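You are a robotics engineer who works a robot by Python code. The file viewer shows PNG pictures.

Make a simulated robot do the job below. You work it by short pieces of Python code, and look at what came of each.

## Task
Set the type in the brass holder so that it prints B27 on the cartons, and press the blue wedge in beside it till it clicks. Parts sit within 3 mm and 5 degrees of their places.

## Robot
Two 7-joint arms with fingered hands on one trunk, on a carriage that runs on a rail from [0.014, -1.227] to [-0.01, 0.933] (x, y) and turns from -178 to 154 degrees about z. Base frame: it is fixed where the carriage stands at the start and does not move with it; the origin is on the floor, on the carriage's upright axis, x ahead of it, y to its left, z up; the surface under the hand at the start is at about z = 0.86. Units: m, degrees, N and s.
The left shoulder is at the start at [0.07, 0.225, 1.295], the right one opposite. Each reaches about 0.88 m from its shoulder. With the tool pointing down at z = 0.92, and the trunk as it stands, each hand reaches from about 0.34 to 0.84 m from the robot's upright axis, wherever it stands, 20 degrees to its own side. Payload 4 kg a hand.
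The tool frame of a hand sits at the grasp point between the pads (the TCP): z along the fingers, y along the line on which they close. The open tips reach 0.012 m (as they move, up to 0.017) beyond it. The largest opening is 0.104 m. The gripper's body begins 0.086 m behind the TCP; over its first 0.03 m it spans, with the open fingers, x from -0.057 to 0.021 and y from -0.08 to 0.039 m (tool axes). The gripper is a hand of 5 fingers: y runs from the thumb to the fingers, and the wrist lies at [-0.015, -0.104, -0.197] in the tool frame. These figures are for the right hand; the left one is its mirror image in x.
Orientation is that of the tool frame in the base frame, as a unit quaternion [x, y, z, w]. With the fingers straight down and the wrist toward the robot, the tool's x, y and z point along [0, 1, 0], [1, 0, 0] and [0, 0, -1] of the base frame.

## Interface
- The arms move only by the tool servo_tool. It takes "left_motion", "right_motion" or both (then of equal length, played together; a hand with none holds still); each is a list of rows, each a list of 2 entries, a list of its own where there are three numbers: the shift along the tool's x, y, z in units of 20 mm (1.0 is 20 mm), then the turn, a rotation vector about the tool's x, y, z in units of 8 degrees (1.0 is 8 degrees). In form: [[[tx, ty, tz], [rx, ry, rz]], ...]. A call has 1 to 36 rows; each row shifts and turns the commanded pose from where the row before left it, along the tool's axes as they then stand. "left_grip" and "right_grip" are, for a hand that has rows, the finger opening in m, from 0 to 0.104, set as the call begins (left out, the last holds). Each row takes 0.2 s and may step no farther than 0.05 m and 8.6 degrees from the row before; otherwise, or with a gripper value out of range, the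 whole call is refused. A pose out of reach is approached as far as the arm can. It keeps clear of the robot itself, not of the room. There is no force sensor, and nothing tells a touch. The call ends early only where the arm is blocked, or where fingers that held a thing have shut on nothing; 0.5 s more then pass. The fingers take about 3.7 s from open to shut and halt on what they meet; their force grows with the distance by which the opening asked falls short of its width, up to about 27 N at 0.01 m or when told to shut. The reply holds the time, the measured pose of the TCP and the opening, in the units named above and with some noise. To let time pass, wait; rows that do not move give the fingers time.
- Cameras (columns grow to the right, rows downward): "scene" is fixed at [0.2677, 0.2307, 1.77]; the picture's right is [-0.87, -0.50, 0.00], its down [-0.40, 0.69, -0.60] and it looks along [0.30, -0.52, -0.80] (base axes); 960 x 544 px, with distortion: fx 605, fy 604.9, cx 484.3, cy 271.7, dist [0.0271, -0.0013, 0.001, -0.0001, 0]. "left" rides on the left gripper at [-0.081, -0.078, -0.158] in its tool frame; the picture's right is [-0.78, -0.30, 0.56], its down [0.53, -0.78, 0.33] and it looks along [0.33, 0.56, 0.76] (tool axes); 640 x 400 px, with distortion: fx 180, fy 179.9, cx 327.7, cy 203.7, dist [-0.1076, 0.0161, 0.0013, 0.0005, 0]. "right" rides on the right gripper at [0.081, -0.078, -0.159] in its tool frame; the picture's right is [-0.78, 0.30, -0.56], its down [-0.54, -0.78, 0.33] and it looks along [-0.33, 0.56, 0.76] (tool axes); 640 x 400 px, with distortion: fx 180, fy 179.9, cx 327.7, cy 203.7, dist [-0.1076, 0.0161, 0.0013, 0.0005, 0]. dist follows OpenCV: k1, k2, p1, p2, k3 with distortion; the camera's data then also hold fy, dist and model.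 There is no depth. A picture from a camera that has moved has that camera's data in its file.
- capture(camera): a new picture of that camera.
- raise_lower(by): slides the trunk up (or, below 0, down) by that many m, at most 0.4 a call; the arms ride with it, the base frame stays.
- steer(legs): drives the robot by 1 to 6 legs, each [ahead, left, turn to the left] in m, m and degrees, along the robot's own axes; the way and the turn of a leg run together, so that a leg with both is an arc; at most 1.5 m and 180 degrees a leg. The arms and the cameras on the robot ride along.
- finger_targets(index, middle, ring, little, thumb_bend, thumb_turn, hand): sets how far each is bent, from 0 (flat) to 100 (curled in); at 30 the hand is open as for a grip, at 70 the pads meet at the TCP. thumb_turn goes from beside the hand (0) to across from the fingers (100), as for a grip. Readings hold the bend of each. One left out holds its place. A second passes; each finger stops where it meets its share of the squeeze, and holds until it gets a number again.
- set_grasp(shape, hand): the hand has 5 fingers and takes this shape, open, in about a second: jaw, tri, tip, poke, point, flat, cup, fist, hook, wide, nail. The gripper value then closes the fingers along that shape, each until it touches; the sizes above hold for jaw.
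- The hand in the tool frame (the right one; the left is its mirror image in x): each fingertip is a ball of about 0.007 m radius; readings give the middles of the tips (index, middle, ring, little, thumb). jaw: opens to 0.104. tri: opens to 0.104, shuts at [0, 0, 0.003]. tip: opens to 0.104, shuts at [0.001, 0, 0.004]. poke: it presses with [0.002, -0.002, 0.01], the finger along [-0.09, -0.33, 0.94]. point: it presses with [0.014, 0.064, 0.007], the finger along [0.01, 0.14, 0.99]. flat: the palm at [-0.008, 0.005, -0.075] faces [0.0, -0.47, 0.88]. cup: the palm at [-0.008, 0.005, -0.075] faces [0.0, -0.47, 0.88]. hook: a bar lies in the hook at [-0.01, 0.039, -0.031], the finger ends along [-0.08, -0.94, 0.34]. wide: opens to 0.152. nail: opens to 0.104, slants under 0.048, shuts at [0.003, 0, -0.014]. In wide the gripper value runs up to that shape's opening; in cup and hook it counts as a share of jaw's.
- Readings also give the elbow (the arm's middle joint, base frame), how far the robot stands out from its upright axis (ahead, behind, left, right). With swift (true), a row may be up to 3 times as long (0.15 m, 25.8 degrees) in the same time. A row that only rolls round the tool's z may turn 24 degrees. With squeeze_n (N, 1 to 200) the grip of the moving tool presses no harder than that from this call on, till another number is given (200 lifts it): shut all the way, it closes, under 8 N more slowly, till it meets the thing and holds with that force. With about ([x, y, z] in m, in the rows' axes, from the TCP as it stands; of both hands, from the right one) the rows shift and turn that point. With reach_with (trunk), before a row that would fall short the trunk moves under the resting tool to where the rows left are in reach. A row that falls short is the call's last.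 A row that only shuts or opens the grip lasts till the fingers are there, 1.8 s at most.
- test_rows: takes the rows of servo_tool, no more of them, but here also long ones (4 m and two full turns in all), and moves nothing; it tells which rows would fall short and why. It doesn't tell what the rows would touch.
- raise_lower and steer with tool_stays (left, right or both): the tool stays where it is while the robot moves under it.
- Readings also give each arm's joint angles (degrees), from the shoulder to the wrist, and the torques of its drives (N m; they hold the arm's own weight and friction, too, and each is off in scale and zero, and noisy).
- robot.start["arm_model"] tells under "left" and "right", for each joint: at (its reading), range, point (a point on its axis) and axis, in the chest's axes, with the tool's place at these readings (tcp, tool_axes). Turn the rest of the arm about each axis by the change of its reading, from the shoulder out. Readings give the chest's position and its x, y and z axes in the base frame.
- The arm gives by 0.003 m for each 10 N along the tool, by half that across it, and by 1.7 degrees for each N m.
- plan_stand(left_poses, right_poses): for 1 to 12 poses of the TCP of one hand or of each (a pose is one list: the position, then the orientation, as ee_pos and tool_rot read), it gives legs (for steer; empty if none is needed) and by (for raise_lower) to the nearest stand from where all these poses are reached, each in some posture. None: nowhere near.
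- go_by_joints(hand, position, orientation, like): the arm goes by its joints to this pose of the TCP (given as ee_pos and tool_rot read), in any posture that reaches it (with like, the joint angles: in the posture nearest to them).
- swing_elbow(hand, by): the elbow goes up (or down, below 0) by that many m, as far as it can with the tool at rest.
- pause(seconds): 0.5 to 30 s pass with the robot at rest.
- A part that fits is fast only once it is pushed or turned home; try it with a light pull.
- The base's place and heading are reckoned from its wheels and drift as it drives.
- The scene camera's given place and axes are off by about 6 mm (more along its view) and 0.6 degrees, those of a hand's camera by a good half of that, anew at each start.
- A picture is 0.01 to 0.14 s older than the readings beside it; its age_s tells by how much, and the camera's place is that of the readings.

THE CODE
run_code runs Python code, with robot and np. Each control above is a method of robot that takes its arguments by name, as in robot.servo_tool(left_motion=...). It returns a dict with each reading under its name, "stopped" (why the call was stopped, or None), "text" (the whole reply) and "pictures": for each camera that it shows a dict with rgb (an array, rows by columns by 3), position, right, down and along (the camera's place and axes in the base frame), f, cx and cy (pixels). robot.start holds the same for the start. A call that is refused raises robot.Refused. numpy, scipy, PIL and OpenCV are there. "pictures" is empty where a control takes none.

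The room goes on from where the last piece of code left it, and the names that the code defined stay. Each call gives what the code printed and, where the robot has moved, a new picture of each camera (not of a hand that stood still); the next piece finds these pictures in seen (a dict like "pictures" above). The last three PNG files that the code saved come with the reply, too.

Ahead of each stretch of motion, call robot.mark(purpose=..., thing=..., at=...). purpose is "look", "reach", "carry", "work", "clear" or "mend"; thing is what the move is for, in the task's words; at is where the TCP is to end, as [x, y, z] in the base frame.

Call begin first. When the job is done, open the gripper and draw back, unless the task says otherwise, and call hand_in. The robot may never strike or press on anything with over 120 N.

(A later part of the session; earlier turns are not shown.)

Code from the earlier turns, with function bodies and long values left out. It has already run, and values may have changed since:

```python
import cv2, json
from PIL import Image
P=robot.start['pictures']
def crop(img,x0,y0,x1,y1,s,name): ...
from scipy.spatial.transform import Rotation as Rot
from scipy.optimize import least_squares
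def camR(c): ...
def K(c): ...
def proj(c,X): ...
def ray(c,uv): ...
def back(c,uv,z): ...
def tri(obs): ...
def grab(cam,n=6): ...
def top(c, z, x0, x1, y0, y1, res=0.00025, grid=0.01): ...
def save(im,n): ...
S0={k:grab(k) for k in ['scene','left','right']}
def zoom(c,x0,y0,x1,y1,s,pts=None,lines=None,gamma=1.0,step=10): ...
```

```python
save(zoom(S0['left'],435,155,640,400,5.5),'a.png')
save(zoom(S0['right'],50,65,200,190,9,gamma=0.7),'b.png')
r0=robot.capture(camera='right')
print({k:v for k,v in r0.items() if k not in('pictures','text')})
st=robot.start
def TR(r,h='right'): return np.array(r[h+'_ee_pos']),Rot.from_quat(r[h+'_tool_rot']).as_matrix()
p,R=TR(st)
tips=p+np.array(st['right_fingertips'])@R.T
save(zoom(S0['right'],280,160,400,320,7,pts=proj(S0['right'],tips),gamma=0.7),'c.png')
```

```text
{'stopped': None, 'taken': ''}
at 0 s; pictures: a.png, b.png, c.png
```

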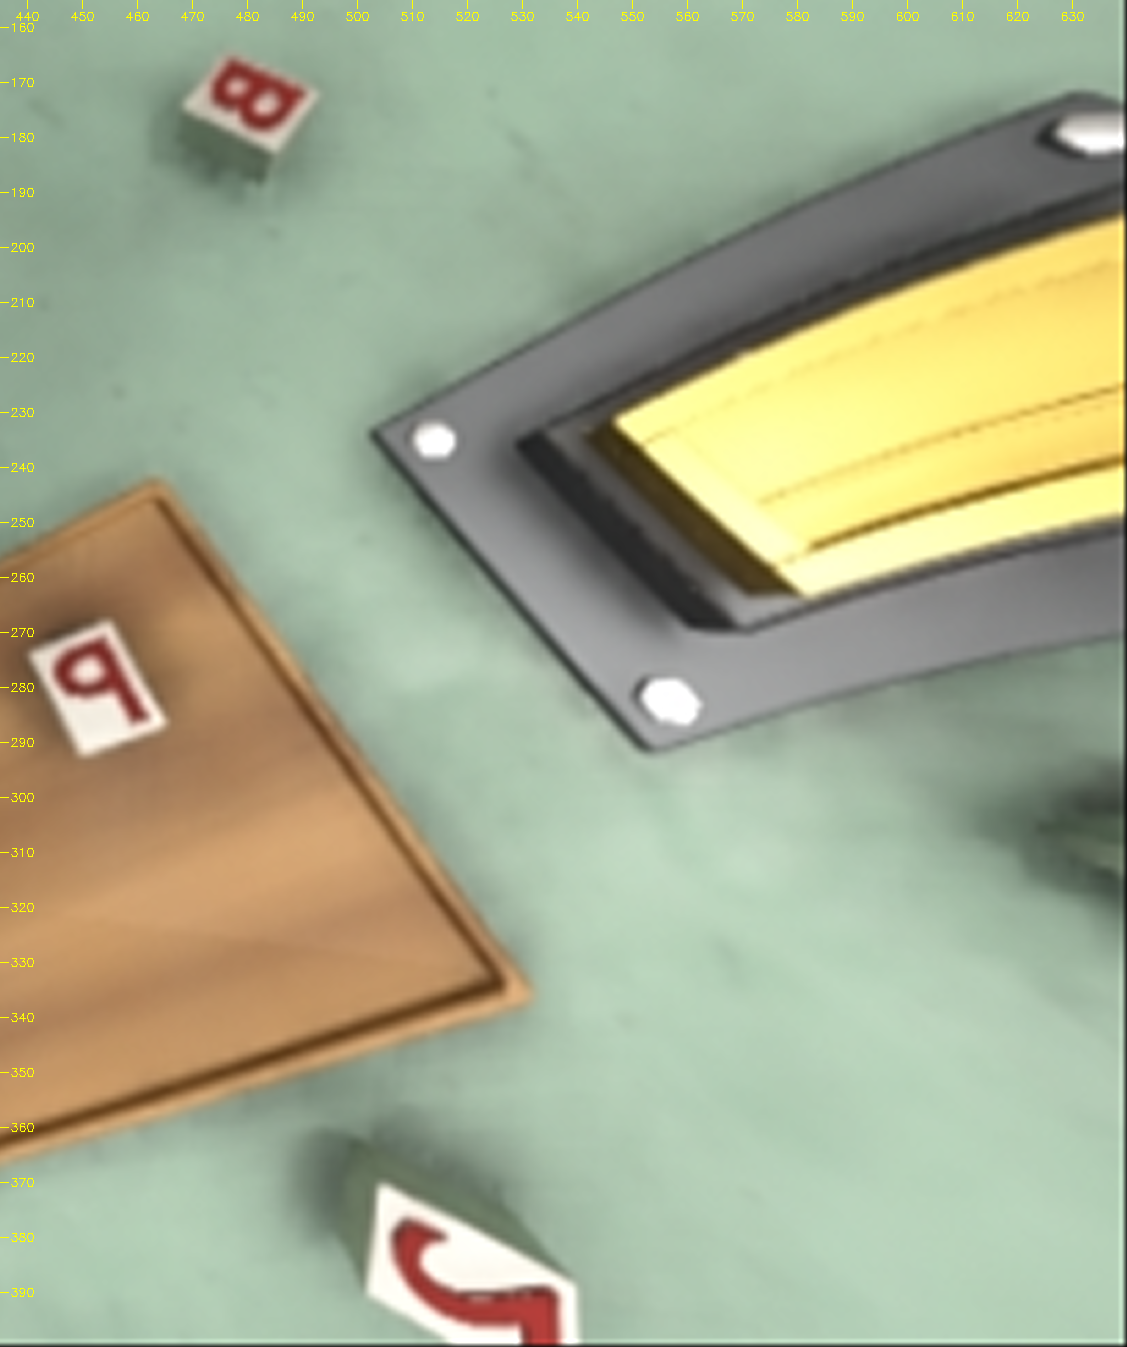

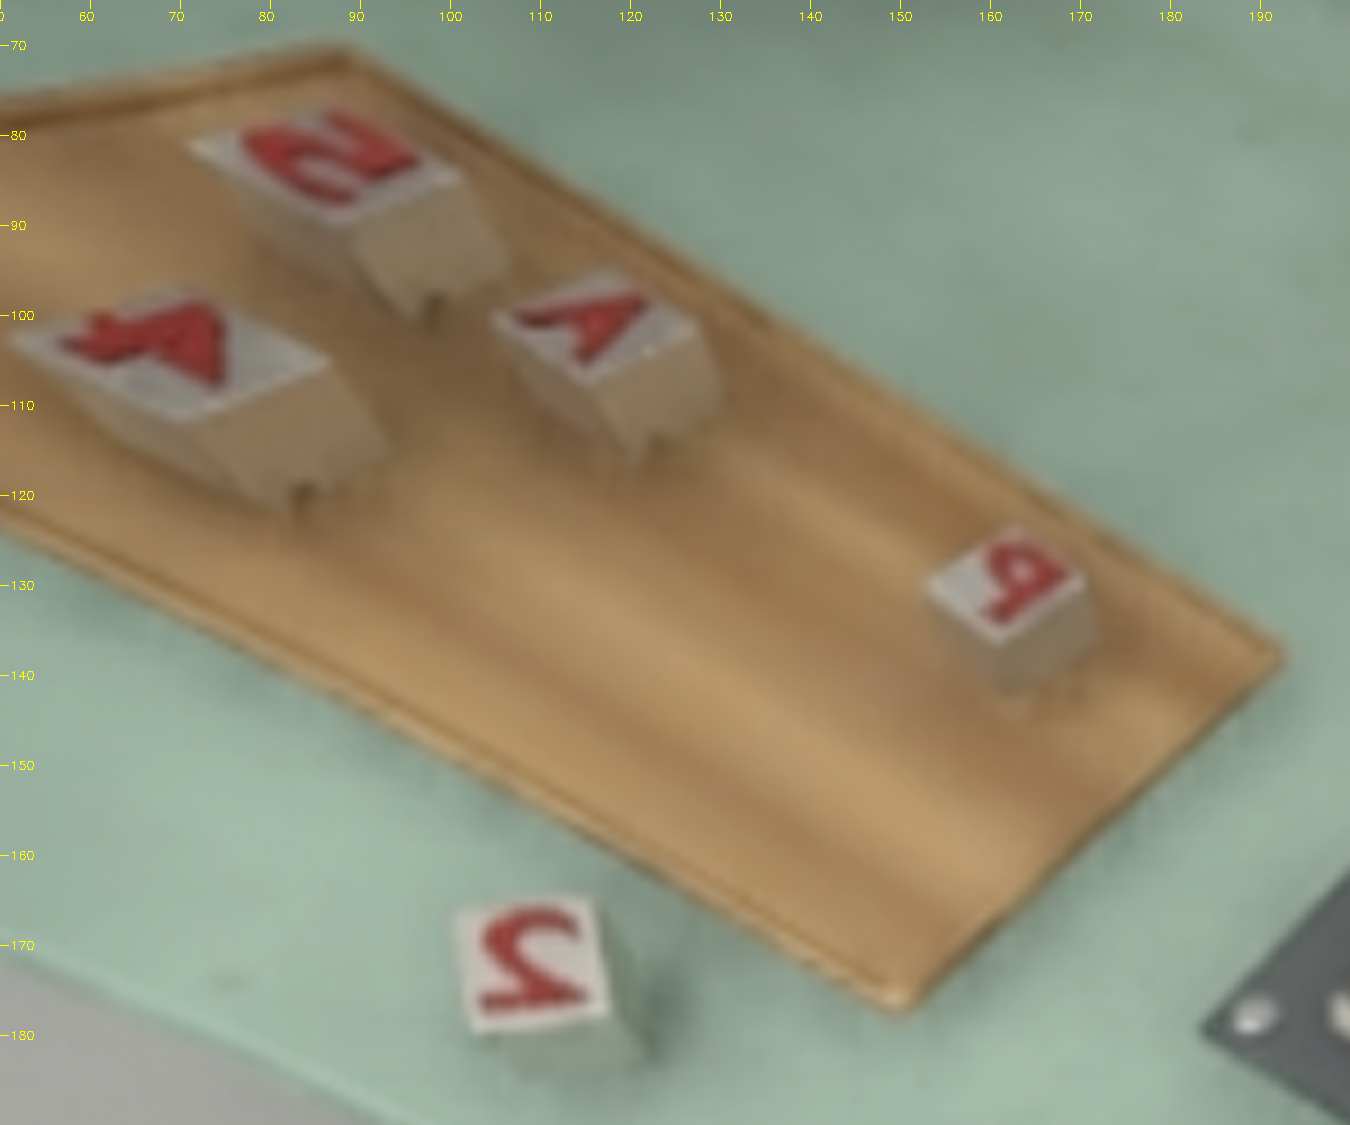

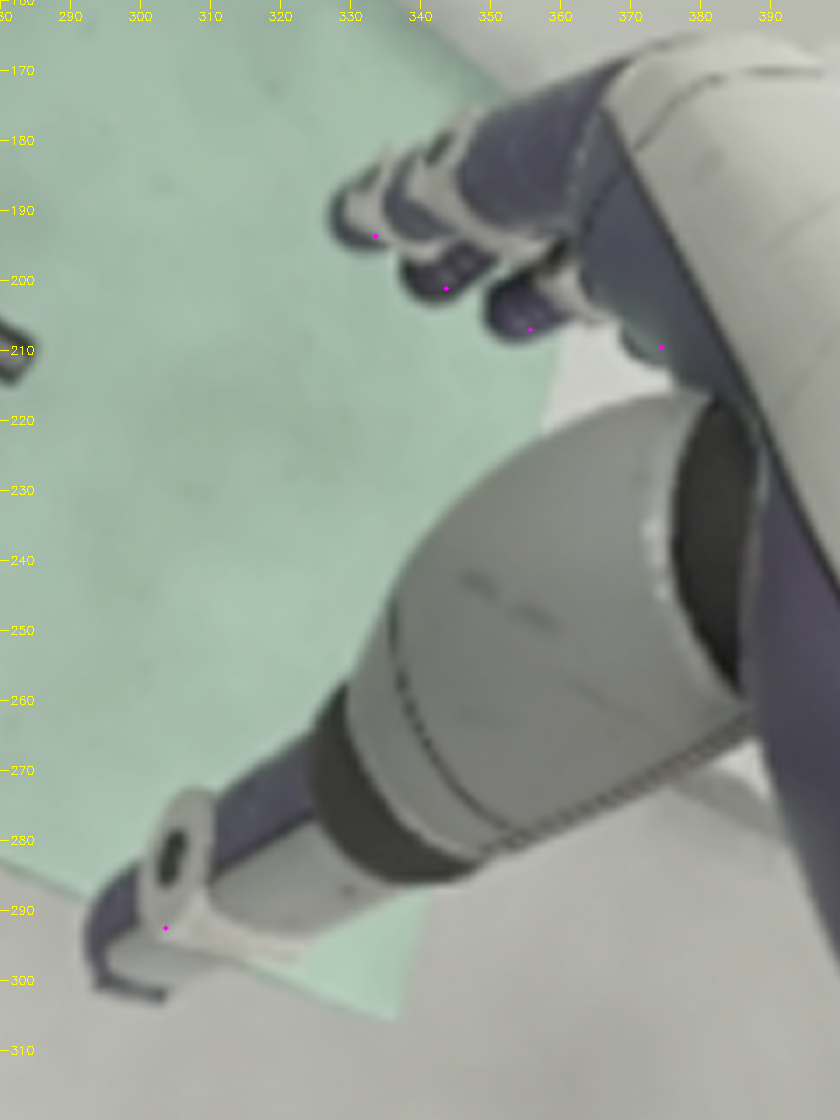

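```python
def Z(x0,y0,s,d): return {k:np.array([x0+v[0]/s,y0+v[1]/s]) for k,v in d.items()}
oS={**Z(435,260,9,{'sc_FL':(142,767),'sc_NL':(491,941),'sc_NR':(851,364),'ho_FL':(266,611),'ho_NL':(476,716),'ho_NR':(745,298),'ho_FR':(547,211),'hi_FL':(325,597),'hi_NL':(456,657),'hi_NR':(693,316),'hi_FR':(553,255),'7_FL':(750,849),'7_FR':(805,753),'7_NR':(950,818),'7_NL':(893,915),'w_FL':(1088,160),'w_FR':(1115,93),'w_NR':(1250,131),'w_NL':(1228,200),'w_FLb':(1082,216),'w_NLb':(1214,256),'7_NLb':(885,982)}),
    **Z(400,365,10,{'P_FL':(97,352),'P_FR':(190,239),'P_NR':(341,335),'P_NL':(250,454),'2_FR':(881,747),'2_NR':(1062,685),'2_NL':(1119,828),'2_FL':(932,890)})}
oR={**Z(170,120,10,{'sc_FL':(391,372),'sc_NL':(194,579),'sc_NR':(745,900),'sc_FR':(888,682),'ho_FL':(436,380),'ho_NL':(318,508),'ho_NR':(725,758),'ho_FR':(826,622),'hi_FL':(447,418),'hi_NL':(373,497),'hi_NR':(712,716),'hi_FR':(778,630),'7_FL':(219,741),'7_FR':(313,795),'7_NR':(231,906),'7_NL':(133,845),'w_FL':(922,1072),'w_FR':(990,1097),'w_NR':(950,1213),'w_NL':(883,1187)}),
    **Z(50,65,9,{'P_FL':(1014,524),'P_FR':(1090,577),'P_NR':(998,642),'P_NL':(924,585),'2_FL':(453,908),'2_FR':(590,897),'2_NR':(613,1018),'2_NL':(472,1033),'2_NRb':(648,1066)})}
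oL=Z(435,155,5.5,{'sc_FL':(434,440),'sc_NL':(670,700),'ho_FL':(612,420),'ho_NL':(808,597),'P_FL':(29,652),'P_FR':(109,620),'P_NR':(167,723),'P_NL':(82,757),'2_FR':(380,1183),'2_FL':(367,1294),'2_NR':(577,1284),'B_FR':(230,57),'B_NR':(319,95),'B_NL':(275,151),'B_FL':(183,104),'B_NLb':(264,184),'2_FRb':(357,1142)})
views=[('scene',S0['scene'],oS),('right',S0['right'],oR),('left',S0['left'],oL)]
par=dict(zt=0.87,hx=0.53,hy=-0.26,ha=0.,hz=0.91,hoL=0.045,hoW=0.11,hiL=0.031,hiW=0.092,scL=0.074,scW=0.145,scz=0.878,tL=0.03,tW=0.024,tH=0.026,wL=0.028,wW=0.017,wH=0.022,Pz=0.9)
for n,(x,y,a) in {'7':(0.44,-0.235,0),'2':(0.41,-0.08,0.8),'B':(0.67,-0.21,0.35),'P':(0.55,-0.08,0),'w':(0.45,-0.4,0.2)}.items():
    par[n+'x']=x;par[n+'y']=y;par[n+'a']=a
for c in ['scene','right','left']:
    for i in range(6): par[c+str(i)]=0.
def rect(x,y,a,L,W,z,c):
    u=(L/2 if c[0]=='F' else -L/2); v=(W/2 if c[1]=='L' else -W/2)
    return np.array([x+u*np.cos(a)-v*np.sin(a),y+u*np.sin(a)+v*np.cos(a),z])
def point(p,name):
    o,c=name.split('_')
    if o=='sc': return rect(p['hx'],p['hy'],p['ha'],p['scL'],p['scW'],p['scz'],c)
    if o in('ho','hi'): return rect(p['hx'],p['hy'],p['ha'],p[o+'L'],p[o+'W'],p['hz'],c)
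    b=c.endswith('b')
    if o=='w': return rect(p['wx'],p['wy'],p['wa'],p['wL'],p['wW'],p['zt']+(0 if b else p['wH']),c)
    z=p[o+'z'] if o+'z' in p else p['zt']+p['tH']
    return rect(p[o+'x'],p[o+'y'],p[o+'a'],p['tL'],p['tW'],z-(p['tH'] if b else 0),c)
def fix(c,name,p=None):
    p=p or par
    d=np.array([p[name+str(i)] for i in range(6)])
    Rm=camR(c); U,_,Vt=np.linalg.svd(Rm); Rm=U@Vt
    o=dict(c); o['position']=c['position']+d[:3]@Rm
    R2=Rot.from_rotvec(d[3:]).as_matrix().T@Rm
    o['right'],o['down'],o['along']=R2
    return o
def BA(views,par,sig=0.4):
    keys=list(par)
    def res(x):
        p=dict(zip(keys,x));r=[]
        for n,c,o in views:
            cc=fix(c,n,p)
            r+=list(((proj(cc,np.array([point(p,k) for k in o]))-np.array(list(o.values())))/sig).ravel())
        for n,s in [('scene',1),('right',.55),('left',.55)]:
            r+=[p[n+str(i)]/(s*(0.004,0.004,0.008,0.007,0.007,0.007)[i]) for i in range(6)]
        return np.array(r)
    s=least_squares(res,[par[k] for k in keys],x_scale=0.01)
    sd=np.sqrt(np.diag(np.linalg.pinv(s.jac.T@s.jac)))
    return dict(zip(keys,s.x)),dict(zip(keys,sd)),s
par,sd,s=BA(views,par)
print(np.sqrt(np.mean(s.fun**2)))
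for k in par: print(k,round(par[k],4),round(sd[k],4))
```

```text
0.6266809235554593
zt 0.8671 0.0052
hx 0.5255 0.0025
hy -0.2684 0.0019
ha 0.0068 0.0038
hz 0.9124 0.0048
hoL 0.0443 0.0006
hoW 0.1059 0.001
hiL 0.0286 0.0006
hiW 0.0892 0.001
scL 0.0748 0.0008
scW 0.1478 0.0014
scz 0.8747 0.0051
tL 0.0294 0.0003
tW 0.0231 0.0003
tH 0.0234 0.0008
wL 0.0291 0.0006
wW 0.0177 0.0007
wH 0.0206 0.0011
Pz 0.8955 0.005
7x 0.4373 0.0023
7y -0.2396 0.0018
7a 0.0197 0.014
2x 0.4046 0.0022
2y -0.08 0.0021
2a 0.8498 0.0084
Bx 0.669 0.0035
By -0.2163 0.002
Ba 0.3326 0.0168
Px 0.5438 0.0026
Py -0.0796 0.0021
Pa -0.0582 0.0107
wx 0.4543 0.0024
wy -0.4137 0.0027
wa 0.1666 0.0172
scene0 0.0069 0.0032
scene1 0.0001 0.0032
scene2 -0.0014 0.0056
scene3 -0.0053 0.0032
scene4 0.0056 0.0032
scene5 -0.0031 0.0032
right0 0.0007 0.0019
right1 -0.0007 0.0019
right2 0.0069 0.0028
right3 -0.0026 0.0032
right4 0.0025 0.0031
right5 0.0015 0.0028
left0 -0.0017 0.0019
left1 0.0006 0.0018
left2 0.0007 0.0033
left3 0.0013 0.0031
left4 -0.0013 0.0035
left5 0.0008 0.0031
at 0 s; pictures: none, as the robot has not moved
```

```python
cs=[robot.capture(camera='right')['pictures']['right'] for i in range(6)]
for c in cs: print(c['position'],c['along'],c['age_s'])
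p,R=TR(st); c=st['pictures']['right']
print('mount',(c['position']-p)@R, camR(c)@R)
def Ry(psi):
    a=np.radians(psi); y=np.array([np.cos(a),np.sin(a),0]); z=np.array([0,0,-1.]); return np.c_[np.cross(y,z),y,z]
def rows_from(poses,p,R):
    rows=[]
    for q,Q in poses:
        rows.append([list(map(float,R.T@(q-p)/0.02)),list(map(float,np.degrees(Rot.from_matrix(R.T@Q).as_rotvec())/8))]); p,R=q,Q
    return rows
def T(seq):
    rows=rows_from([(np.array(q),Ry(a)) for q,a in seq],*TR(st))
    print(robot.test_rows(right_motion=rows)['text']);print()
a7=[0.437,-0.24];h7=[0.5255,-0.235]
rest=[(h7+[0.96],None)]
T([(a7+[0.95],-89),(a7+[0.888],-89),(a7+[0.95],-89),([0.48,-0.24,0.96],0),(h7+[0.96],90),(h7+[0.925],90),(h7+[0.96],90),([0.405,-0.08,0.95],49),([0.405,-0.08,0.888],49),([0.5255,-0.258,0.96],0),([0.5255,-0.258,0.925],0),([0.669,-0.216,0.888],19),([0.454,-0.414,0.888],10)])
T([(a7+[0.95],91),(a7+[0.888],91),(a7+[0.95],91),([0.48,-0.24,0.96],0),(h7+[0.96],-90),(h7+[0.925],-90)])
T([([0.41,-0.33,1.05],90),(a7+[0.95],181),(a7+[0.888],181),(a7+[0.95],181),([0.48,-0.24,0.96],90),(h7+[0.96],0),(h7+[0.925],0)])
```

```text
[ 0.3109 -0.3451  1.3427] [ 0.556  -0.3346 -0.7609] 0.035
[ 0.3109 -0.3451  1.3427] [ 0.556  -0.3346 -0.7609] 0.035
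[ 0.3109 -0.3451  1.3427] [ 0.556  -0.3346 -0.7609] 0.035
[ 0.3109 -0.3451  1.3427] [ 0.556  -0.3346 -0.7609] 0.035
[ 0.3109 -0.3451  1.3427] [ 0.556  -0.3346 -0.7609] 0.035
[ 0.3109 -0.3451  1.3427] [ 0.556  -0.3346 -0.7609] 0.035
mount [ 0.0808 -0.0782 -0.1592] [[-0.776   0.2955 -0.5571]
 [-0.5346 -0.7769  0.3326]
 [-0.3346  0.556   0.7609]]
every row is in reach
right fingertips at the last pose, as now bent (base frame): [[0.51, -0.399, 0.886], [0.514, -0.416, 0.885], [0.517, -0.432, 0.889], [0.518, -0.448, 0.908], [0.396, -0.425, 0.887]]

every row is in reach
right fingertips at the last pose, as now bent (base frame): [[0.531, -0.294, 0.923], [0.514, -0.295, 0.922], [0.497, -0.295, 0.926], [0.482, -0.293, 0.945], [0.525, -0.177, 0.924]]

every row is in reach
right fingertips at the last pose, as now bent (base frame): [[0.583, -0.23, 0.923], [0.584, -0.247, 0.922], [0.584, -0.264, 0.926], [0.582, -0.279, 0.945], [0.466, -0.236, 0.924]]
at 0 s; pictures: scene
```

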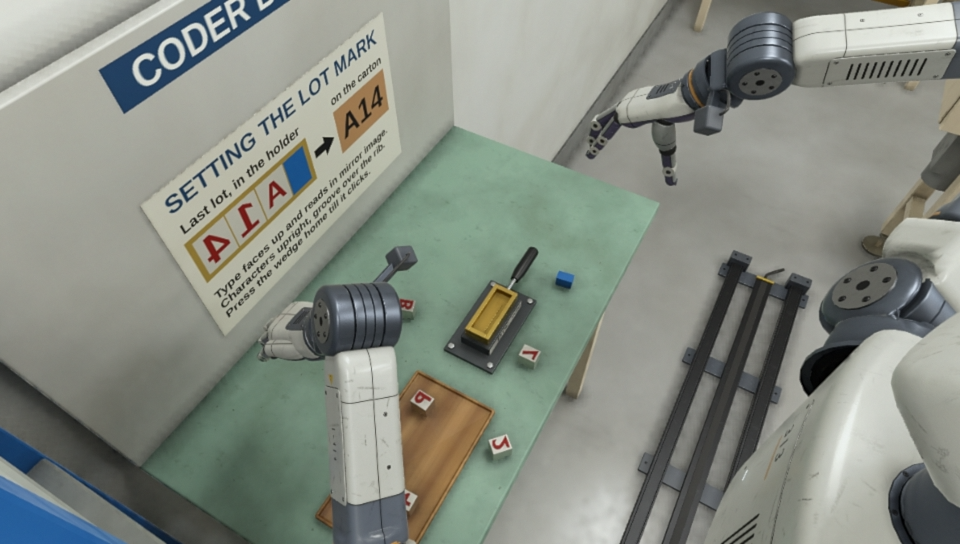

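```python
cmd={'p':np.array([0.389,-0.426,1.184]),'a':0.}
log=[]
def path(wps,v=0.035,w=8.2,blend=0.03,acc=3.):
    Wp=np.array([np.r_[cmd['p'],cmd['a']]]+[np.r_[q,a] for q,a in wps],float)
    pts=[Wp[0]]
    for i in range(1,len(Wp)-1):
        l0=np.linalg.norm(Wp[i,:3]-Wp[i-1,:3]);l1=np.linalg.norm(Wp[i+1,:3]-Wp[i,:3])
        A=Wp[i]+(Wp[i-1]-Wp[i])*min(0.5,blend/max(l0,1e-6));B=Wp[i]+(Wp[i+1]-Wp[i])*min(0.5,blend/max(l1,1e-6))
        for t in np.linspace(0,1,15): pts.append((1-t)**2*A+2*t*(1-t)*Wp[i]+t*t*B)
    pts.append(Wp[-1]);pts=np.array(pts)
    d=np.diff(pts,axis=0);s=np.r_[0,np.cumsum(np.maximum(np.linalg.norm(d[:,:3],axis=1)/v,abs(d[:,3])/w)+1e-9)]
    n=1
    while True:
        i=np.arange(n);sp=np.minimum(1,np.minimum(i+1,n-i)/acc)
        if sp.sum()>=s[-1]:break
        n+=1
    ss=np.cumsum(sp)/sp.sum()*s[-1]
    return np.stack([np.interp(ss,s,pts[:,k]) for k in range(4)],1)
def show(r):
    p,R=TR(r)
    print('stopped',r['stopped'],'t',r['time_s'],'pos',p,'err mm',np.round((p-cmd['p'])*1e3,1),'rot err',np.round(np.degrees(Rot.from_matrix(R@Ry(cmd['a']).T).as_rotvec()),2))
    for k in ['opening','bend','fingertips','joint angles','joint torques','elbow']: print(' ',k,r['right_'+k])
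    print('  chest',r['chest position'],'left',r['left_ee_pos'])
def go(wps,grip=None,hold=0,**kw):
    global last
    ex={k:kw.pop(k) for k in ['squeeze_n'] if k in kw}
    Q=path(wps,**kw) if wps else np.zeros((0,4))
    rows=rows_from([(q[:3],Ry(q[3])) for q in Q],cmd['p'],Ry(cmd['a']))+[[[0,0,0],[0,0,0]]]*hold
    if grip is not None: ex['right_grip']=grip
    r=robot.servo_tool(right_motion=rows,**ex)
    if len(Q): cmd['p']=Q[-1,:3].copy();cmd['a']=float(Q[-1,3])
    print(len(rows),'rows');show(r);last=r;log.append((cmd['p'].copy(),cmd['a'],r))
    if r['stopped']: print(r['text'])
    return r
robot.mark(purpose='reach',thing='type 7',at=[0.439,-0.240,0.889])
r=robot.set_grasp(shape='tri',hand='right');show(r)
r=go([([0.439,-0.240,0.99],-89),([0.439,-0.240,0.935],-89)],grip=0.045)
print(r['text'])
```

```text
stopped None t 0.9 pos [ 0.389  -0.4259  1.1836] err mm [ 0.   0.1 -0.4] rot err [0. 0. 0.]
  opening 0.1021
  bend [31.0, 30.0, 92.0, 92.0, 30.0, 97.0]
  fingertips [[0.0091, 0.0589, 0.0025], [-0.0089, 0.0588, 0.0041], [-0.0251, -0.0077, -0.0498], [-0.0374, -0.0102, -0.0562], [0.001, -0.0588, 0.0018]]
  joint angles [34.8, 124.1, -36.0, 129.7, 98.8, -40.8, 24.8]
  joint torques [2.68, 8.48, 7.09, -4.2, -0.27, 0.49, 0.11]
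  elbow [-0.0204, -0.5122, 1.4521]
  chest [-0.0002, -0.0003, 1.2957] left [0.6257, 0.0013, 1.0774]
15 rows
stopped None t 6.5 pos [ 0.4398 -0.2417  0.9348] err mm [ 0.8 -1.7 -0.2] rot err [-0.23 -0.23  0.38]
  opening 0.0449
  bend [53.0, 53.0, 95.0, 96.0, 53.0, 100.0]
  fingertips [[0.0085, 0.0303, 0.0043], [-0.0084, 0.0293, 0.0046], [-0.0258, -0.007, -0.055], [-0.0359, -0.0082, -0.0622], [-0.0002, -0.0302, 0.0035]]
  joint angles [85.3, 38.1, -114.4, 113.3, 67.2, -103.2, 168.6]
  joint torques [11.67, 2.09, 6.66, 1.24, -0.28, -0.71, 0.18]
  elbow [0.3457, -0.4209, 1.2624]
  chest [0.0005, -0.0004, 1.2928] left [0.6258, 0.0014, 1.0774]
time_s: 6.5
left_ee_pos: [0.6258, 0.0014, 1.0774]
left_tool_rot: [0.707, 0.707, 0.001, 0.001]
left_opening: 0.1037
left_shape: jaw
left_bend: [30.0, 30.0, 30.0, 30.0, 30.0, 97.0]
left_fingertips: [[-0.0055, 0.0575, 0.0029], [0.0103, 0.0592, 0.0039], [0.0279, 0.0601, 0.0005], [0.0427, 0.0572, -0.019], [-0.0007, -0.06, 0.0007]]
left_joint angles: [53.5, 2.9, -42.2, 89.5, 13.3, -99.7, 42.9]
left_joint torques: [16.13, -3.4, 3.79, 5.01, -0.67, 0.53, -0.14]
left_elbow: [0.3545, 0.2283, 1.1034]
right_ee_pos: [0.4398, -0.2417, 0.9348]
right_tool_rot: [1.0, 0.012, 0.002, 0.002]
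right_opening: 0.0449
right_shape: tri
right_bend: [53.0, 53.0, 95.0, 96.0, 53.0, 100.0]
right_fingertips: [[0.0085, 0.0303, 0.0043], [-0.0084, 0.0293, 0.0046], [-0.0258, -0.007, -0.055], [-0.0359, -0.0082, -0.0622], [-0.0002, -0.0302, 0.0035]]
right_joint angles: [85.3, 38.1, -114.4, 113.3, 67.2, -103.2, 168.6]
right_joint torques: [11.67, 2.09, 6.66, 1.24, -0.28, -0.71, 0.18]
right_elbow: [0.3457, -0.4209, 1.2624]
right joints allow a turn about the tool's z of: [10.0, -130.0]
trunk travel left (down, up): [-0.79, 0.15]
robot x, y, heading: [0.0006, -0.0024, -0.1]
stands out: [0.701, 0.228, 1.154, 1.448]
chest position: [0.0005, -0.0004, 1.2928]
chest axes: [[1.0, 0.0, -0.0001], [0.0, 1.0, -0.0001], [0.0001, 0.0001, 1.0]]
at 6 s; pictures: scene, right
```

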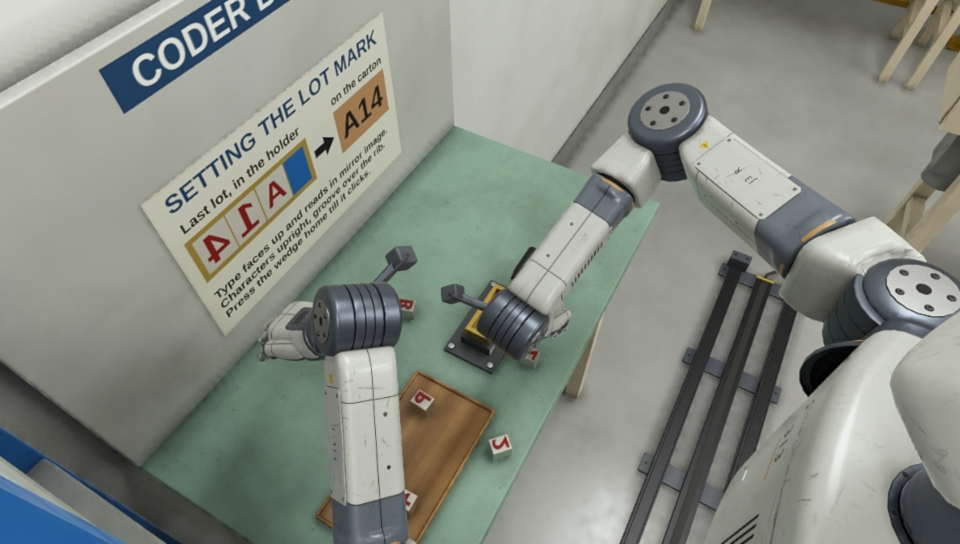

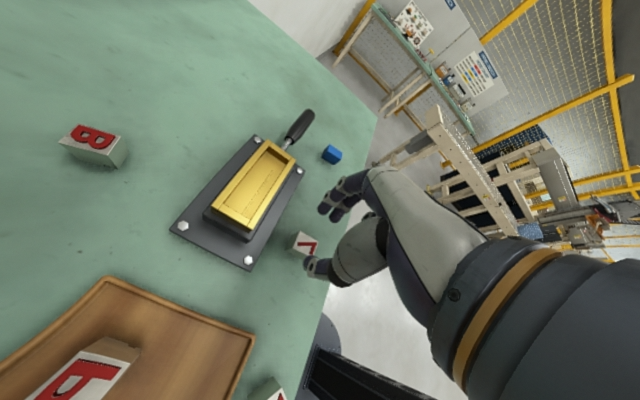

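```python
R1=grab('right');R1['r']=last
c=fix(R1,'right')
names=[o+'_'+k for o in ['sc','ho','hi','7','w','B'] for k in ['FL','FR','NR','NL']]
pp=proj(c,np.array([point(par,k) for k in names]))
p,R=TR(last);tips=proj(c,p+np.array(last['right_fingertips'])@R.T)
save(zoom(R1,165,128,315,275,9),'a.png')
save(zoom(R1,280,135,370,290,9,pts=np.r_[pp,tips],gamma=0.7),'b.png')
save(zoom(R1,50,115,140,180,12),'c.png')
```

```text
at 6 s; pictures: a.png, b.png, c.png
```

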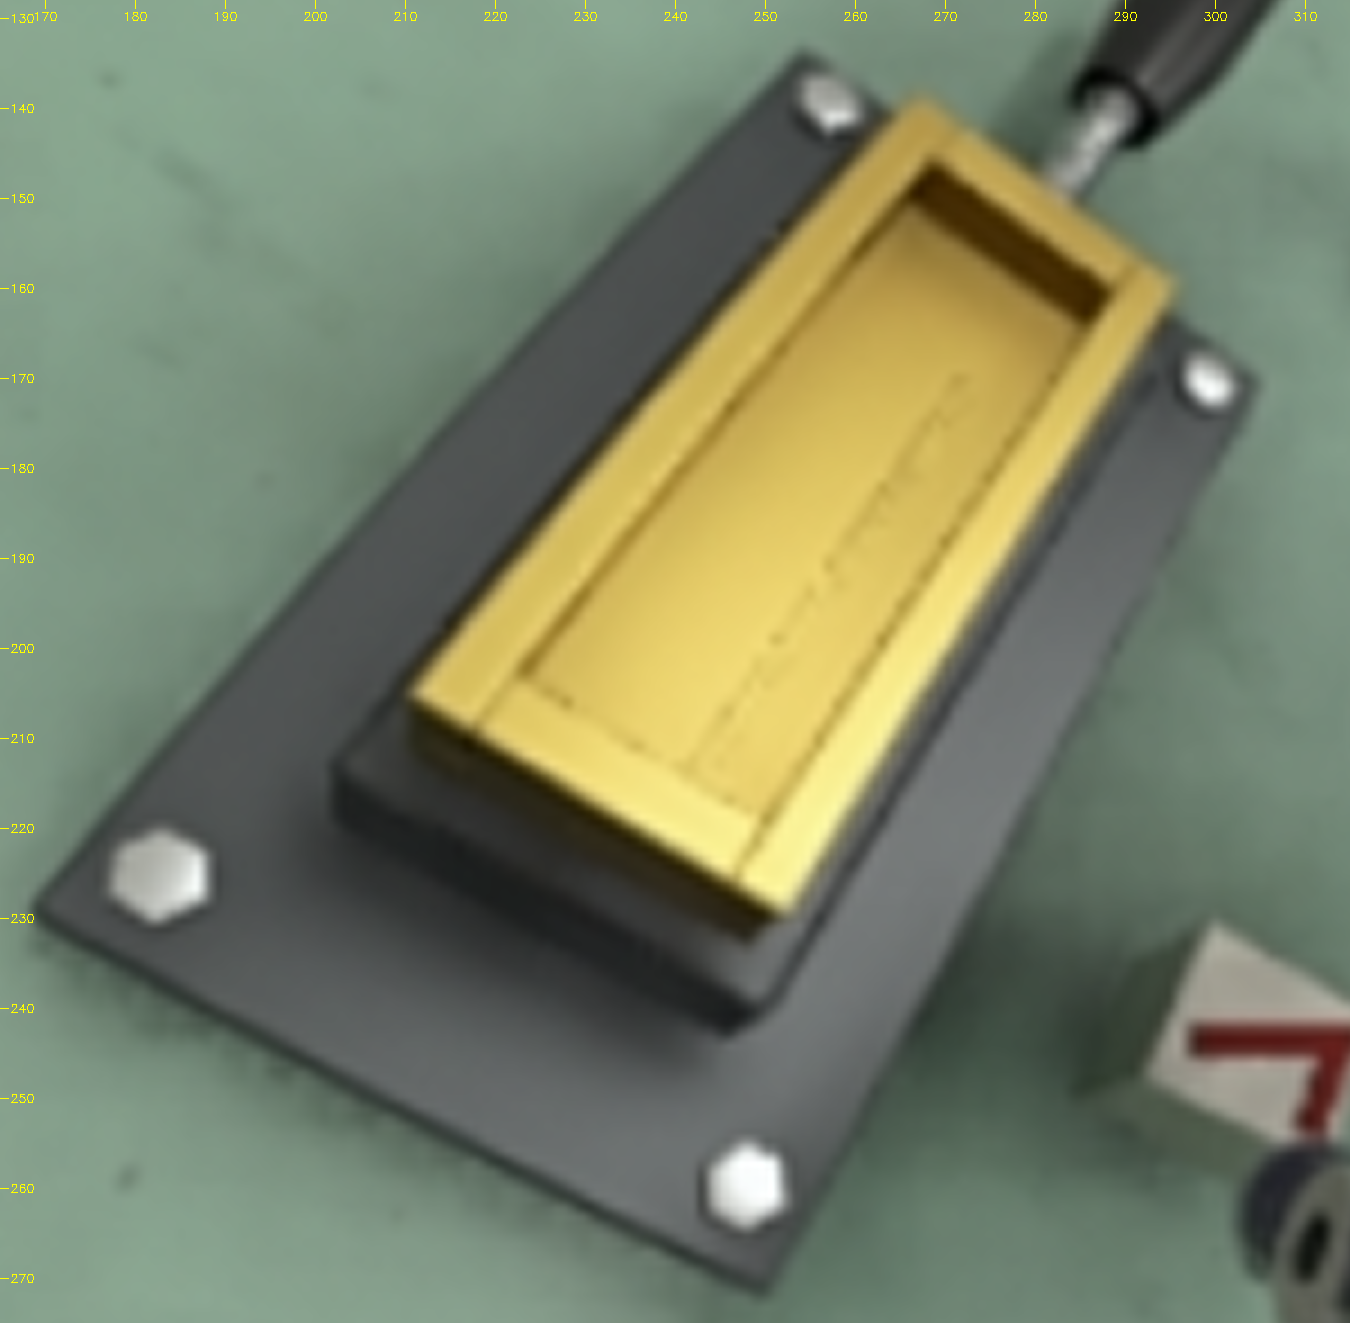

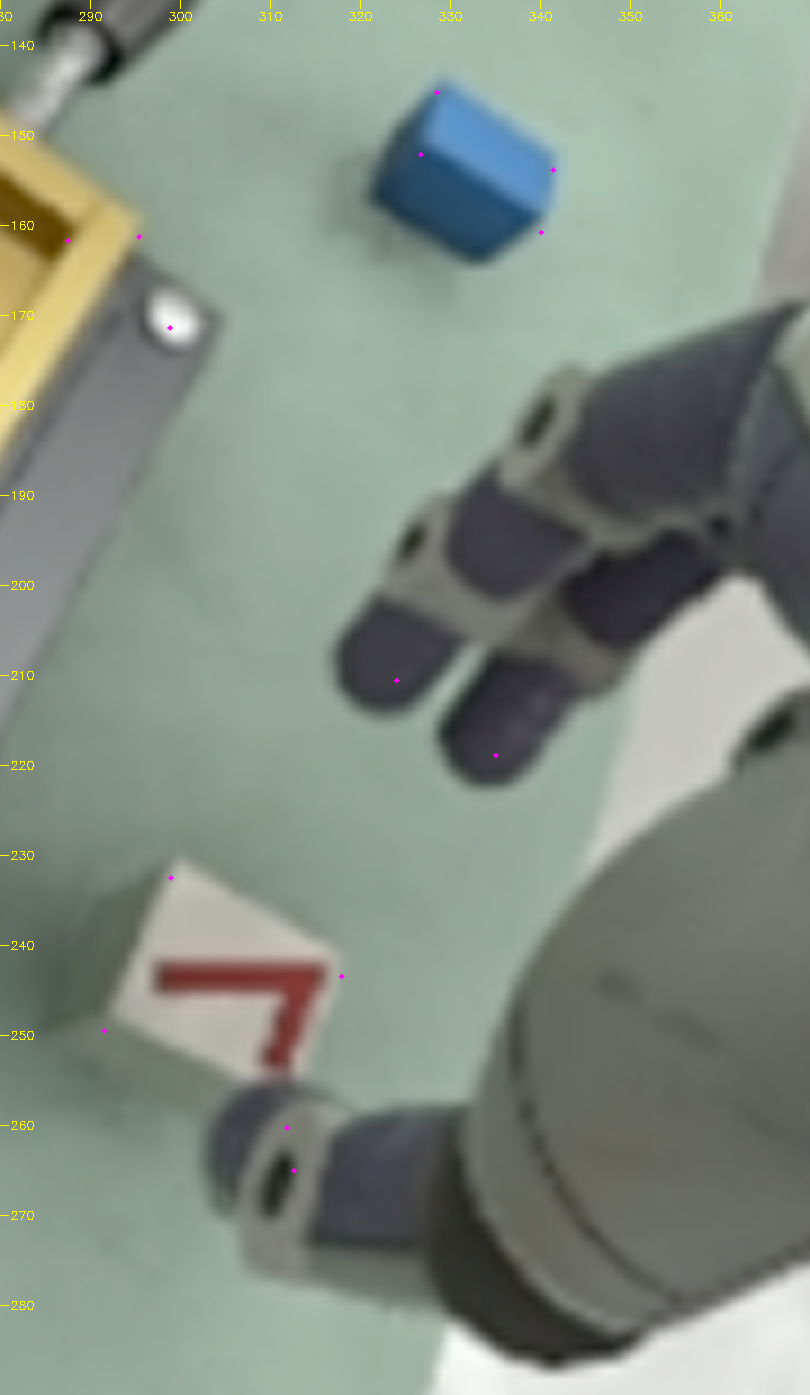

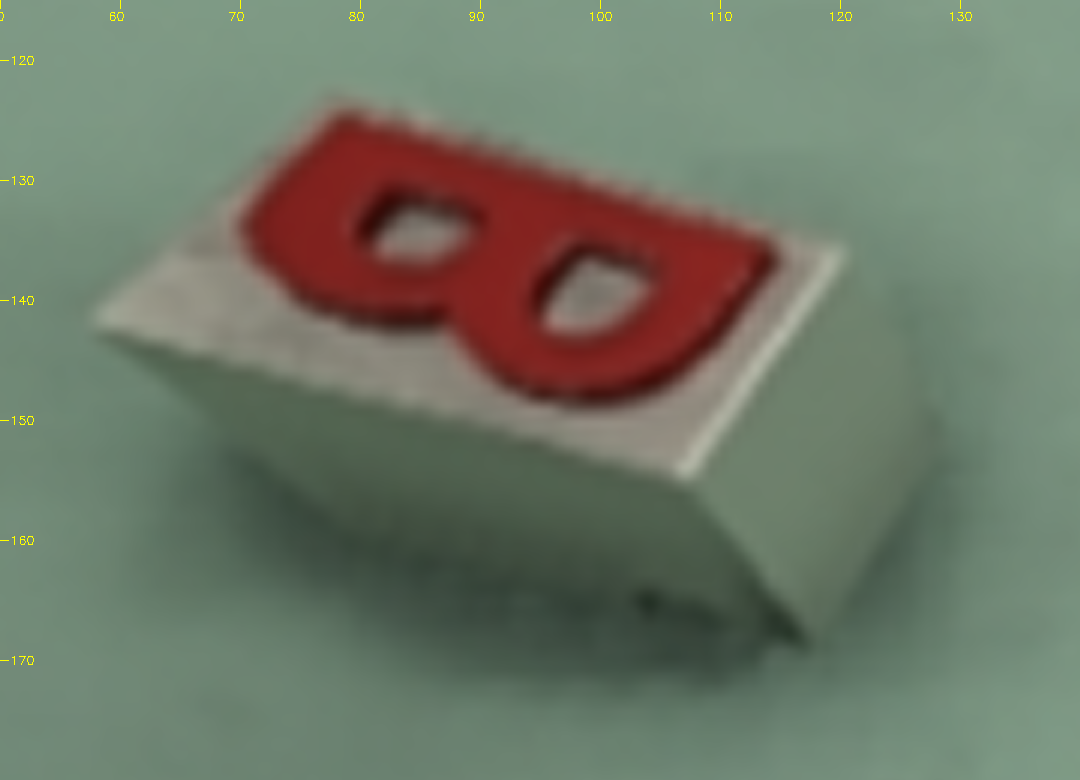

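```python
o1={**Z(165,128,9,{'sc_FL':(160,875),'sc_NL':(747,1184),'sc_NR':(1207,380),'sc_FR':(829,101),'ho_FL':(408,695),'ho_NL':(789,919),'ho_NR':(1179,283),'ho_FR':(919,93),'hi_FL':(516,677),'hi_NL':(772,821),'hi_NR':(1116,289),'hi_FR':(932,158),'hf_FR':(908,202),'hf_NR':(1088,326)}),
 **Z(280,135,9,{'7_FR':(179,856),'7_NR':(343,953),'7_FL':(108,1014),'w_FR':(442,78),'w_NR':(558,153),'w_NL':(543,216),'w_FL':(423,142),'w_FLb':(369,197),'w_NLb':(481,267),'7_FLb':(48,1030)}),
 **Z(50,115,12,{'B_FL':(88,326),'B_NL':(693,483),'B_NR':(850,246),'B_FR':(334,95),'B_NLb':(812,648),'B_NRb':(945,435)})}
tipobs=[(R1,last,0,np.array([280+385/9,135+664/9])),(R1,last,1,np.array([280+489/9,135+735/9])),
        (S0['right'],st,0,np.array([280+363/7,160+215/7])),(S0['right'],st,1,np.array([280+435/7,160+271/7])),(S0['right'],st,2,np.array([280+518/7,160+310/7]))]
views.append(('right',R1,o1))
par['hf']=0.902
_point=point
def point(p,name):
    o,c=name.split('_')
    if o=='hf': return rect(p['hx'],p['hy'],p['ha'],p['hiL'],p['hiW'],p['hf'],c)
    return _point(p,name)
def BA(views,par,sig=0.4,tsig=0.7,verbose=True):
    par=dict(par)
    for j in range(len(views)):
        for i in range(6): par.setdefault('v%d_%d'%(j,i),0.)
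    keys=list(par)
    def res(x):
        p=dict(zip(keys,x));r=[]
        for j,(n,c,o) in enumerate(views):
            cc=fix(fix(c,n,p),'v%d_'%j,p)
            r+=list(((proj(cc,np.array([point(p,k) for k in o]))-np.array(list(o.values())))/sig).ravel())
            r+=[p['v%d_%d'%(j,i)]/(0.0003 if i<3 else 0.001) for i in range(6)]
        for c,rr,i,uv in tipobs:
            q,R=TR(rr); r+=list((proj(fix(c,'right',p),q+R@np.array(rr['right_fingertips'][i]))-uv)/tsig)
        for n,s in [('scene',1),('right',.55),('left',.55)]:
            r+=[p[n+str(i)]/(s*(0.004,0.004,0.008,0.007,0.007,0.007)[i]) for i in range(6)]
        return np.array(r)
    s=least_squares(res,[par[k] for k in keys],x_scale=0.01,loss='soft_l1',f_scale=1.5)
    sd=np.sqrt(np.diag(np.linalg.pinv(s.jac.T@s.jac)))
    p=dict(zip(keys,s.x));sd=dict(zip(keys,sd))
    if verbose:
        print('rms',np.sqrt(np.mean(s.fun**2)))
        print('; '.join('%s %.4f(%.1f)'%(k,p[k],sd[k]*1e3) for k in p if k[0]!='v'))
    return p,sd,s
par,sd,s=BA(views,par)
def vc(j): n,c,o=views[j]; j=j%len(views); return fix(fix(c,n),'v%d_'%j)
def resid(j): print({k:tuple(np.round(proj(vc(j),point(par,k))-uv,1).tolist()) for k,uv in views[j][2].items()})
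resid(3)
for c,rr,i,uv in tipobs:
    q,R=TR(rr); print(proj(fix(c,'right'),q+R@np.array(rr['right_fingertips'][i]))-uv)
_=BA(views,par,tsig=100)
```

```text
rms 0.6830298418390058
zt 0.8644(1.3); hx 0.5231(0.6); hy -0.2705(0.7); ha 0.0093(3.4); hz 0.9104(1.2); hoL 0.0443(0.3); hoW 0.1064(0.5); hiL 0.0298(0.4); hiW 0.0902(0.5); scL 0.0752(0.4); scW 0.1481(0.6); scz 0.8724(1.4); tL 0.0295(0.2); tW 0.0233(0.2); tH 0.0244(0.5); wL 0.0290(0.4); wW 0.0178(0.6); wH 0.0210(0.7); Pz 0.8932(1.6); 7x 0.4346(0.6); 7y -0.2415(0.7); 7a 0.0260(11.0); 2x 0.4019(0.9); 2y -0.0813(0.9); 2a 0.8487(8.8); Bx 0.6660(0.9); By -0.2183(0.9); Ba 0.3498(8.5); Px 0.5414(0.9); Py -0.0812(0.9); Pa -0.0602(11.1); wx 0.4518(0.7); wy -0.4169(0.9); wa 0.1688(15.5); scene0 0.0085(4.4); scene1 0.0012(3.2); scene2 -0.0029(3.2); scene3 -0.0046(3.2); scene4 0.0068(4.2); scene5 -0.0036(3.5); right0 0.0026(0.6); right1 0.0007(0.8); right2 0.0069(1.2); right3 -0.0087(3.4); right4 -0.0003(2.0); right5 0.0003(2.4); left0 0.0007(1.5); left1 0.0012(1.4); left2 0.0008(1.3); left3 0.0001(2.9); left4 0.0016(3.5); left5 0.0036(3.3); hf 0.9001(1.4)
{'sc_FL': (0.3, 0.1), 'sc_NL': (0.1, 0.2), 'sc_NR': (0.3, -0.3), 'sc_FR': (0.1, 0.2), 'ho_FL': (-0.0, 0.1), 'ho_NL': (-0.1, -0.4), 'ho_NR': (0.2, 0.2), 'ho_FR': (-0.2, -0.1), 'hi_FL': (0.3, -0.5), 'hi_NL': (-0.5, -0.1), 'hi_NR': (-0.1, 0.2), 'hi_FR': (0.1, 0.1), 'hf_FR': (0.2, -0.1), 'hf_NR': (-0.1, 0.1), '7_FR': (-0.2, 0.1), '7_NR': (0.4, 0.1), '7_FL': (0.5, -0.7), 'w_FR': (-0.1, 0.1), 'w_NR': (-0.3, 0.3), 'w_NL': (0.0, 0.2), 'w_FL': (0.2, -0.1), 'w_FLb': (-0.2, 0.2), 'w_NLb': (0.1, 0.3), '7_FLb': (-0.4, 0.2), 'B_FL': (0.0, -0.0), 'B_NL': (-0.4, 0.1), 'B_NR': (-0.1, 0.7), 'B_FR': (0.1, 0.2), 'B_NLb': (-0.1, -0.6), 'B_NRb': (-0.1, -0.8)}
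[ 0.13111934 -0.55868247]
[-0.37143668 -0.07278522]
[-0.17393203  0.48152032]
[0.05541779 0.23532399]
[0.59884437 0.7557135 ]
rms 0.6693695307187102
zt 0.8664(2.9); hx 0.5234(0.7); hy -0.2708(0.8); ha 0.0104(3.5); hz 0.9123(2.8); hoL 0.0442(0.3); hoW 0.1062(0.6); hiL 0.0298(0.4); hiW 0.0900(0.6); scL 0.0750(0.5); scW 0.1478(0.7); scz 0.8744(2.9); tL 0.0294(0.2); tW 0.0232(0.2); tH 0.0243(0.5); wL 0.0289(0.4); wW 0.0178(0.6); wH 0.0210(0.7); Pz 0.8950(3.0); 7x 0.4351(0.8); 7y -0.2419(0.8); 7a 0.0265(11.1); 2x 0.4022(1.0); 2y -0.0821(1.1); 2a 0.8491(8.8); Bx 0.6658(1.0); By -0.2185(0.9); Ba 0.3510(8.5); Px 0.5415(1.0); Py -0.0819(1.1); Pa -0.0594(11.1); wx 0.4524(0.8); wy -0.4170(0.9); wa 0.1699(15.5); scene0 0.0088(4.5); scene1 0.0008(3.1); scene2 -0.0018(3.6); scene3 -0.0038(3.3); scene4 0.0064(4.2); scene5 -0.0043(3.6); right0 0.0031(1.6); right1 -0.0005(1.4); right2 0.0061(2.0); right3 -0.0083(3.3); right4 0.0005(2.3); right5 -0.0009(2.6); left0 0.0006(1.7); left1 0.0006(1.5); left2 -0.0001(2.3); left3 -0.0002(2.9); left4 0.0017(3.5); left5 0.0029(3.2); hf 0.9020(2.8)
at 6 s; pictures: none, as the robot has not moved
```

```python
def test(wps,**kw):
    Q=path(wps,**kw)
    if len(Q)>36: Q=Q[np.linspace(0,len(Q)-1,36).round().astype(int)]
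    t=robot.test_rows(right_motion=rows_from([(q[:3],Ry(q[3])) for q in Q],cmd['p'],Ry(cmd['a'])))['text'];print(len(Q),t);return t
t=test([([0.434,-0.2402,0.8865],-89),([0.434,-0.2402,0.955],-89),([0.523,-0.238,0.96],90.5),([0.523,-0.238,0.922],90.5)],blend=0.01)
if t.startswith('every'):
    r=go([([0.4342,-0.2404,0.91],-88.8),([0.4342,-0.2404,0.8868],-88.8)],grip=0.038,v=0.02)
    R2=grab('right');R2['r']=last
    c=fix(R2,'right')
    pp=proj(c,np.array([point(par,k) for k in names]))
    p,R=TR(last);tips=proj(c,p+np.array(last['right_fingertips'])@R.T)
    save(zoom(R2,280,120,380,280,8,pts=np.r_[pp,tips],gamma=0.7),'b.png')
```

```text
28 every row is in reach
right fingertips at the last pose, as now bent (base frame): [[0.514, -0.209, 0.917], [0.532, -0.21, 0.917], [0.548, -0.246, 0.976], [0.559, -0.247, 0.983], [0.523, -0.27, 0.918]]
5 rows
stopped None t 7.9 pos [ 0.4352 -0.2405  0.8849] err mm [ 1.  -0.1 -1.9] rot err [-0.23 -0.23  0.18]
  opening 0.0384
  bend [56.0, 56.0, 95.0, 96.0, 55.0, 100.0]
  fingertips [[0.009, 0.0249, 0.0041], [-0.0088, 0.026, 0.0037], [-0.0258, -0.007, -0.055], [-0.0359, -0.0082, -0.0622], [-0.0006, -0.027, 0.0031]]
  joint angles [80.3, 35.9, -117.3, 109.1, 62.9, -98.8, 170.1]
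  joint torques [11.74, 1.7, 6.13, 1.34, -0.19, -0.72, 0.1]
  elbow [0.3504, -0.4075, 1.2352]
  chest [0.0004, -0.0003, 1.2931] left [0.6258, 0.0015, 1.0773]
at 8 s; pictures: scene, right, b.png
```

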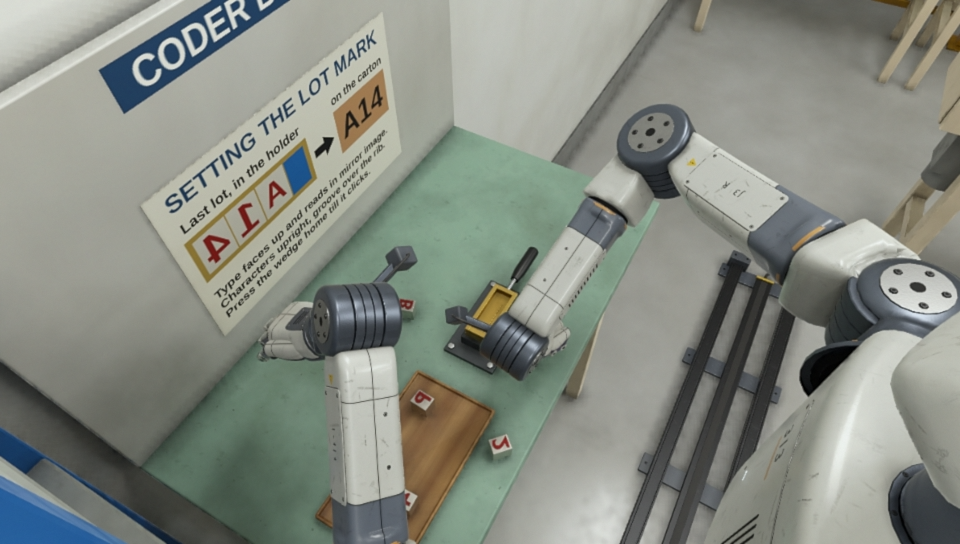

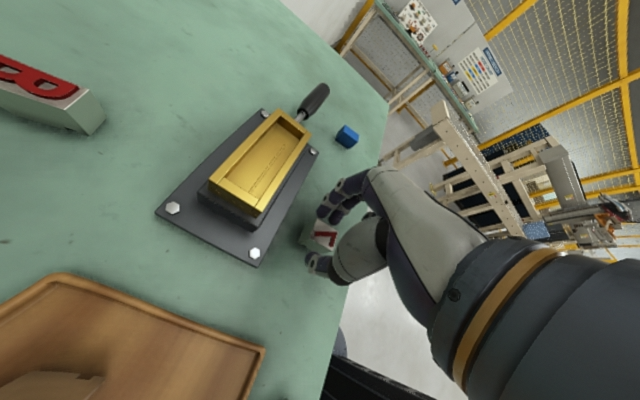

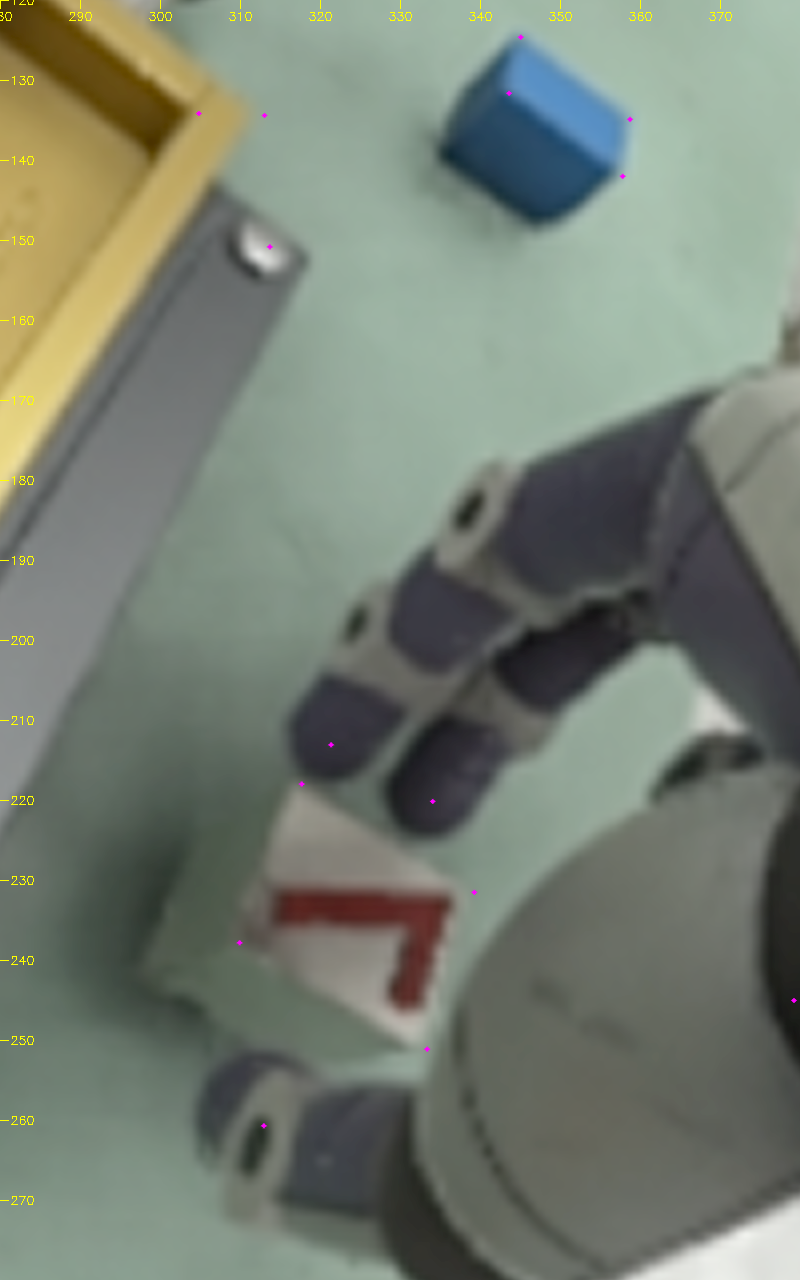

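```python
save(zoom(R2,150,100,325,275,7.5,pts=pp,gamma=0.85),'a.png')
```

```text
at 8 s; pictures: a.png
```

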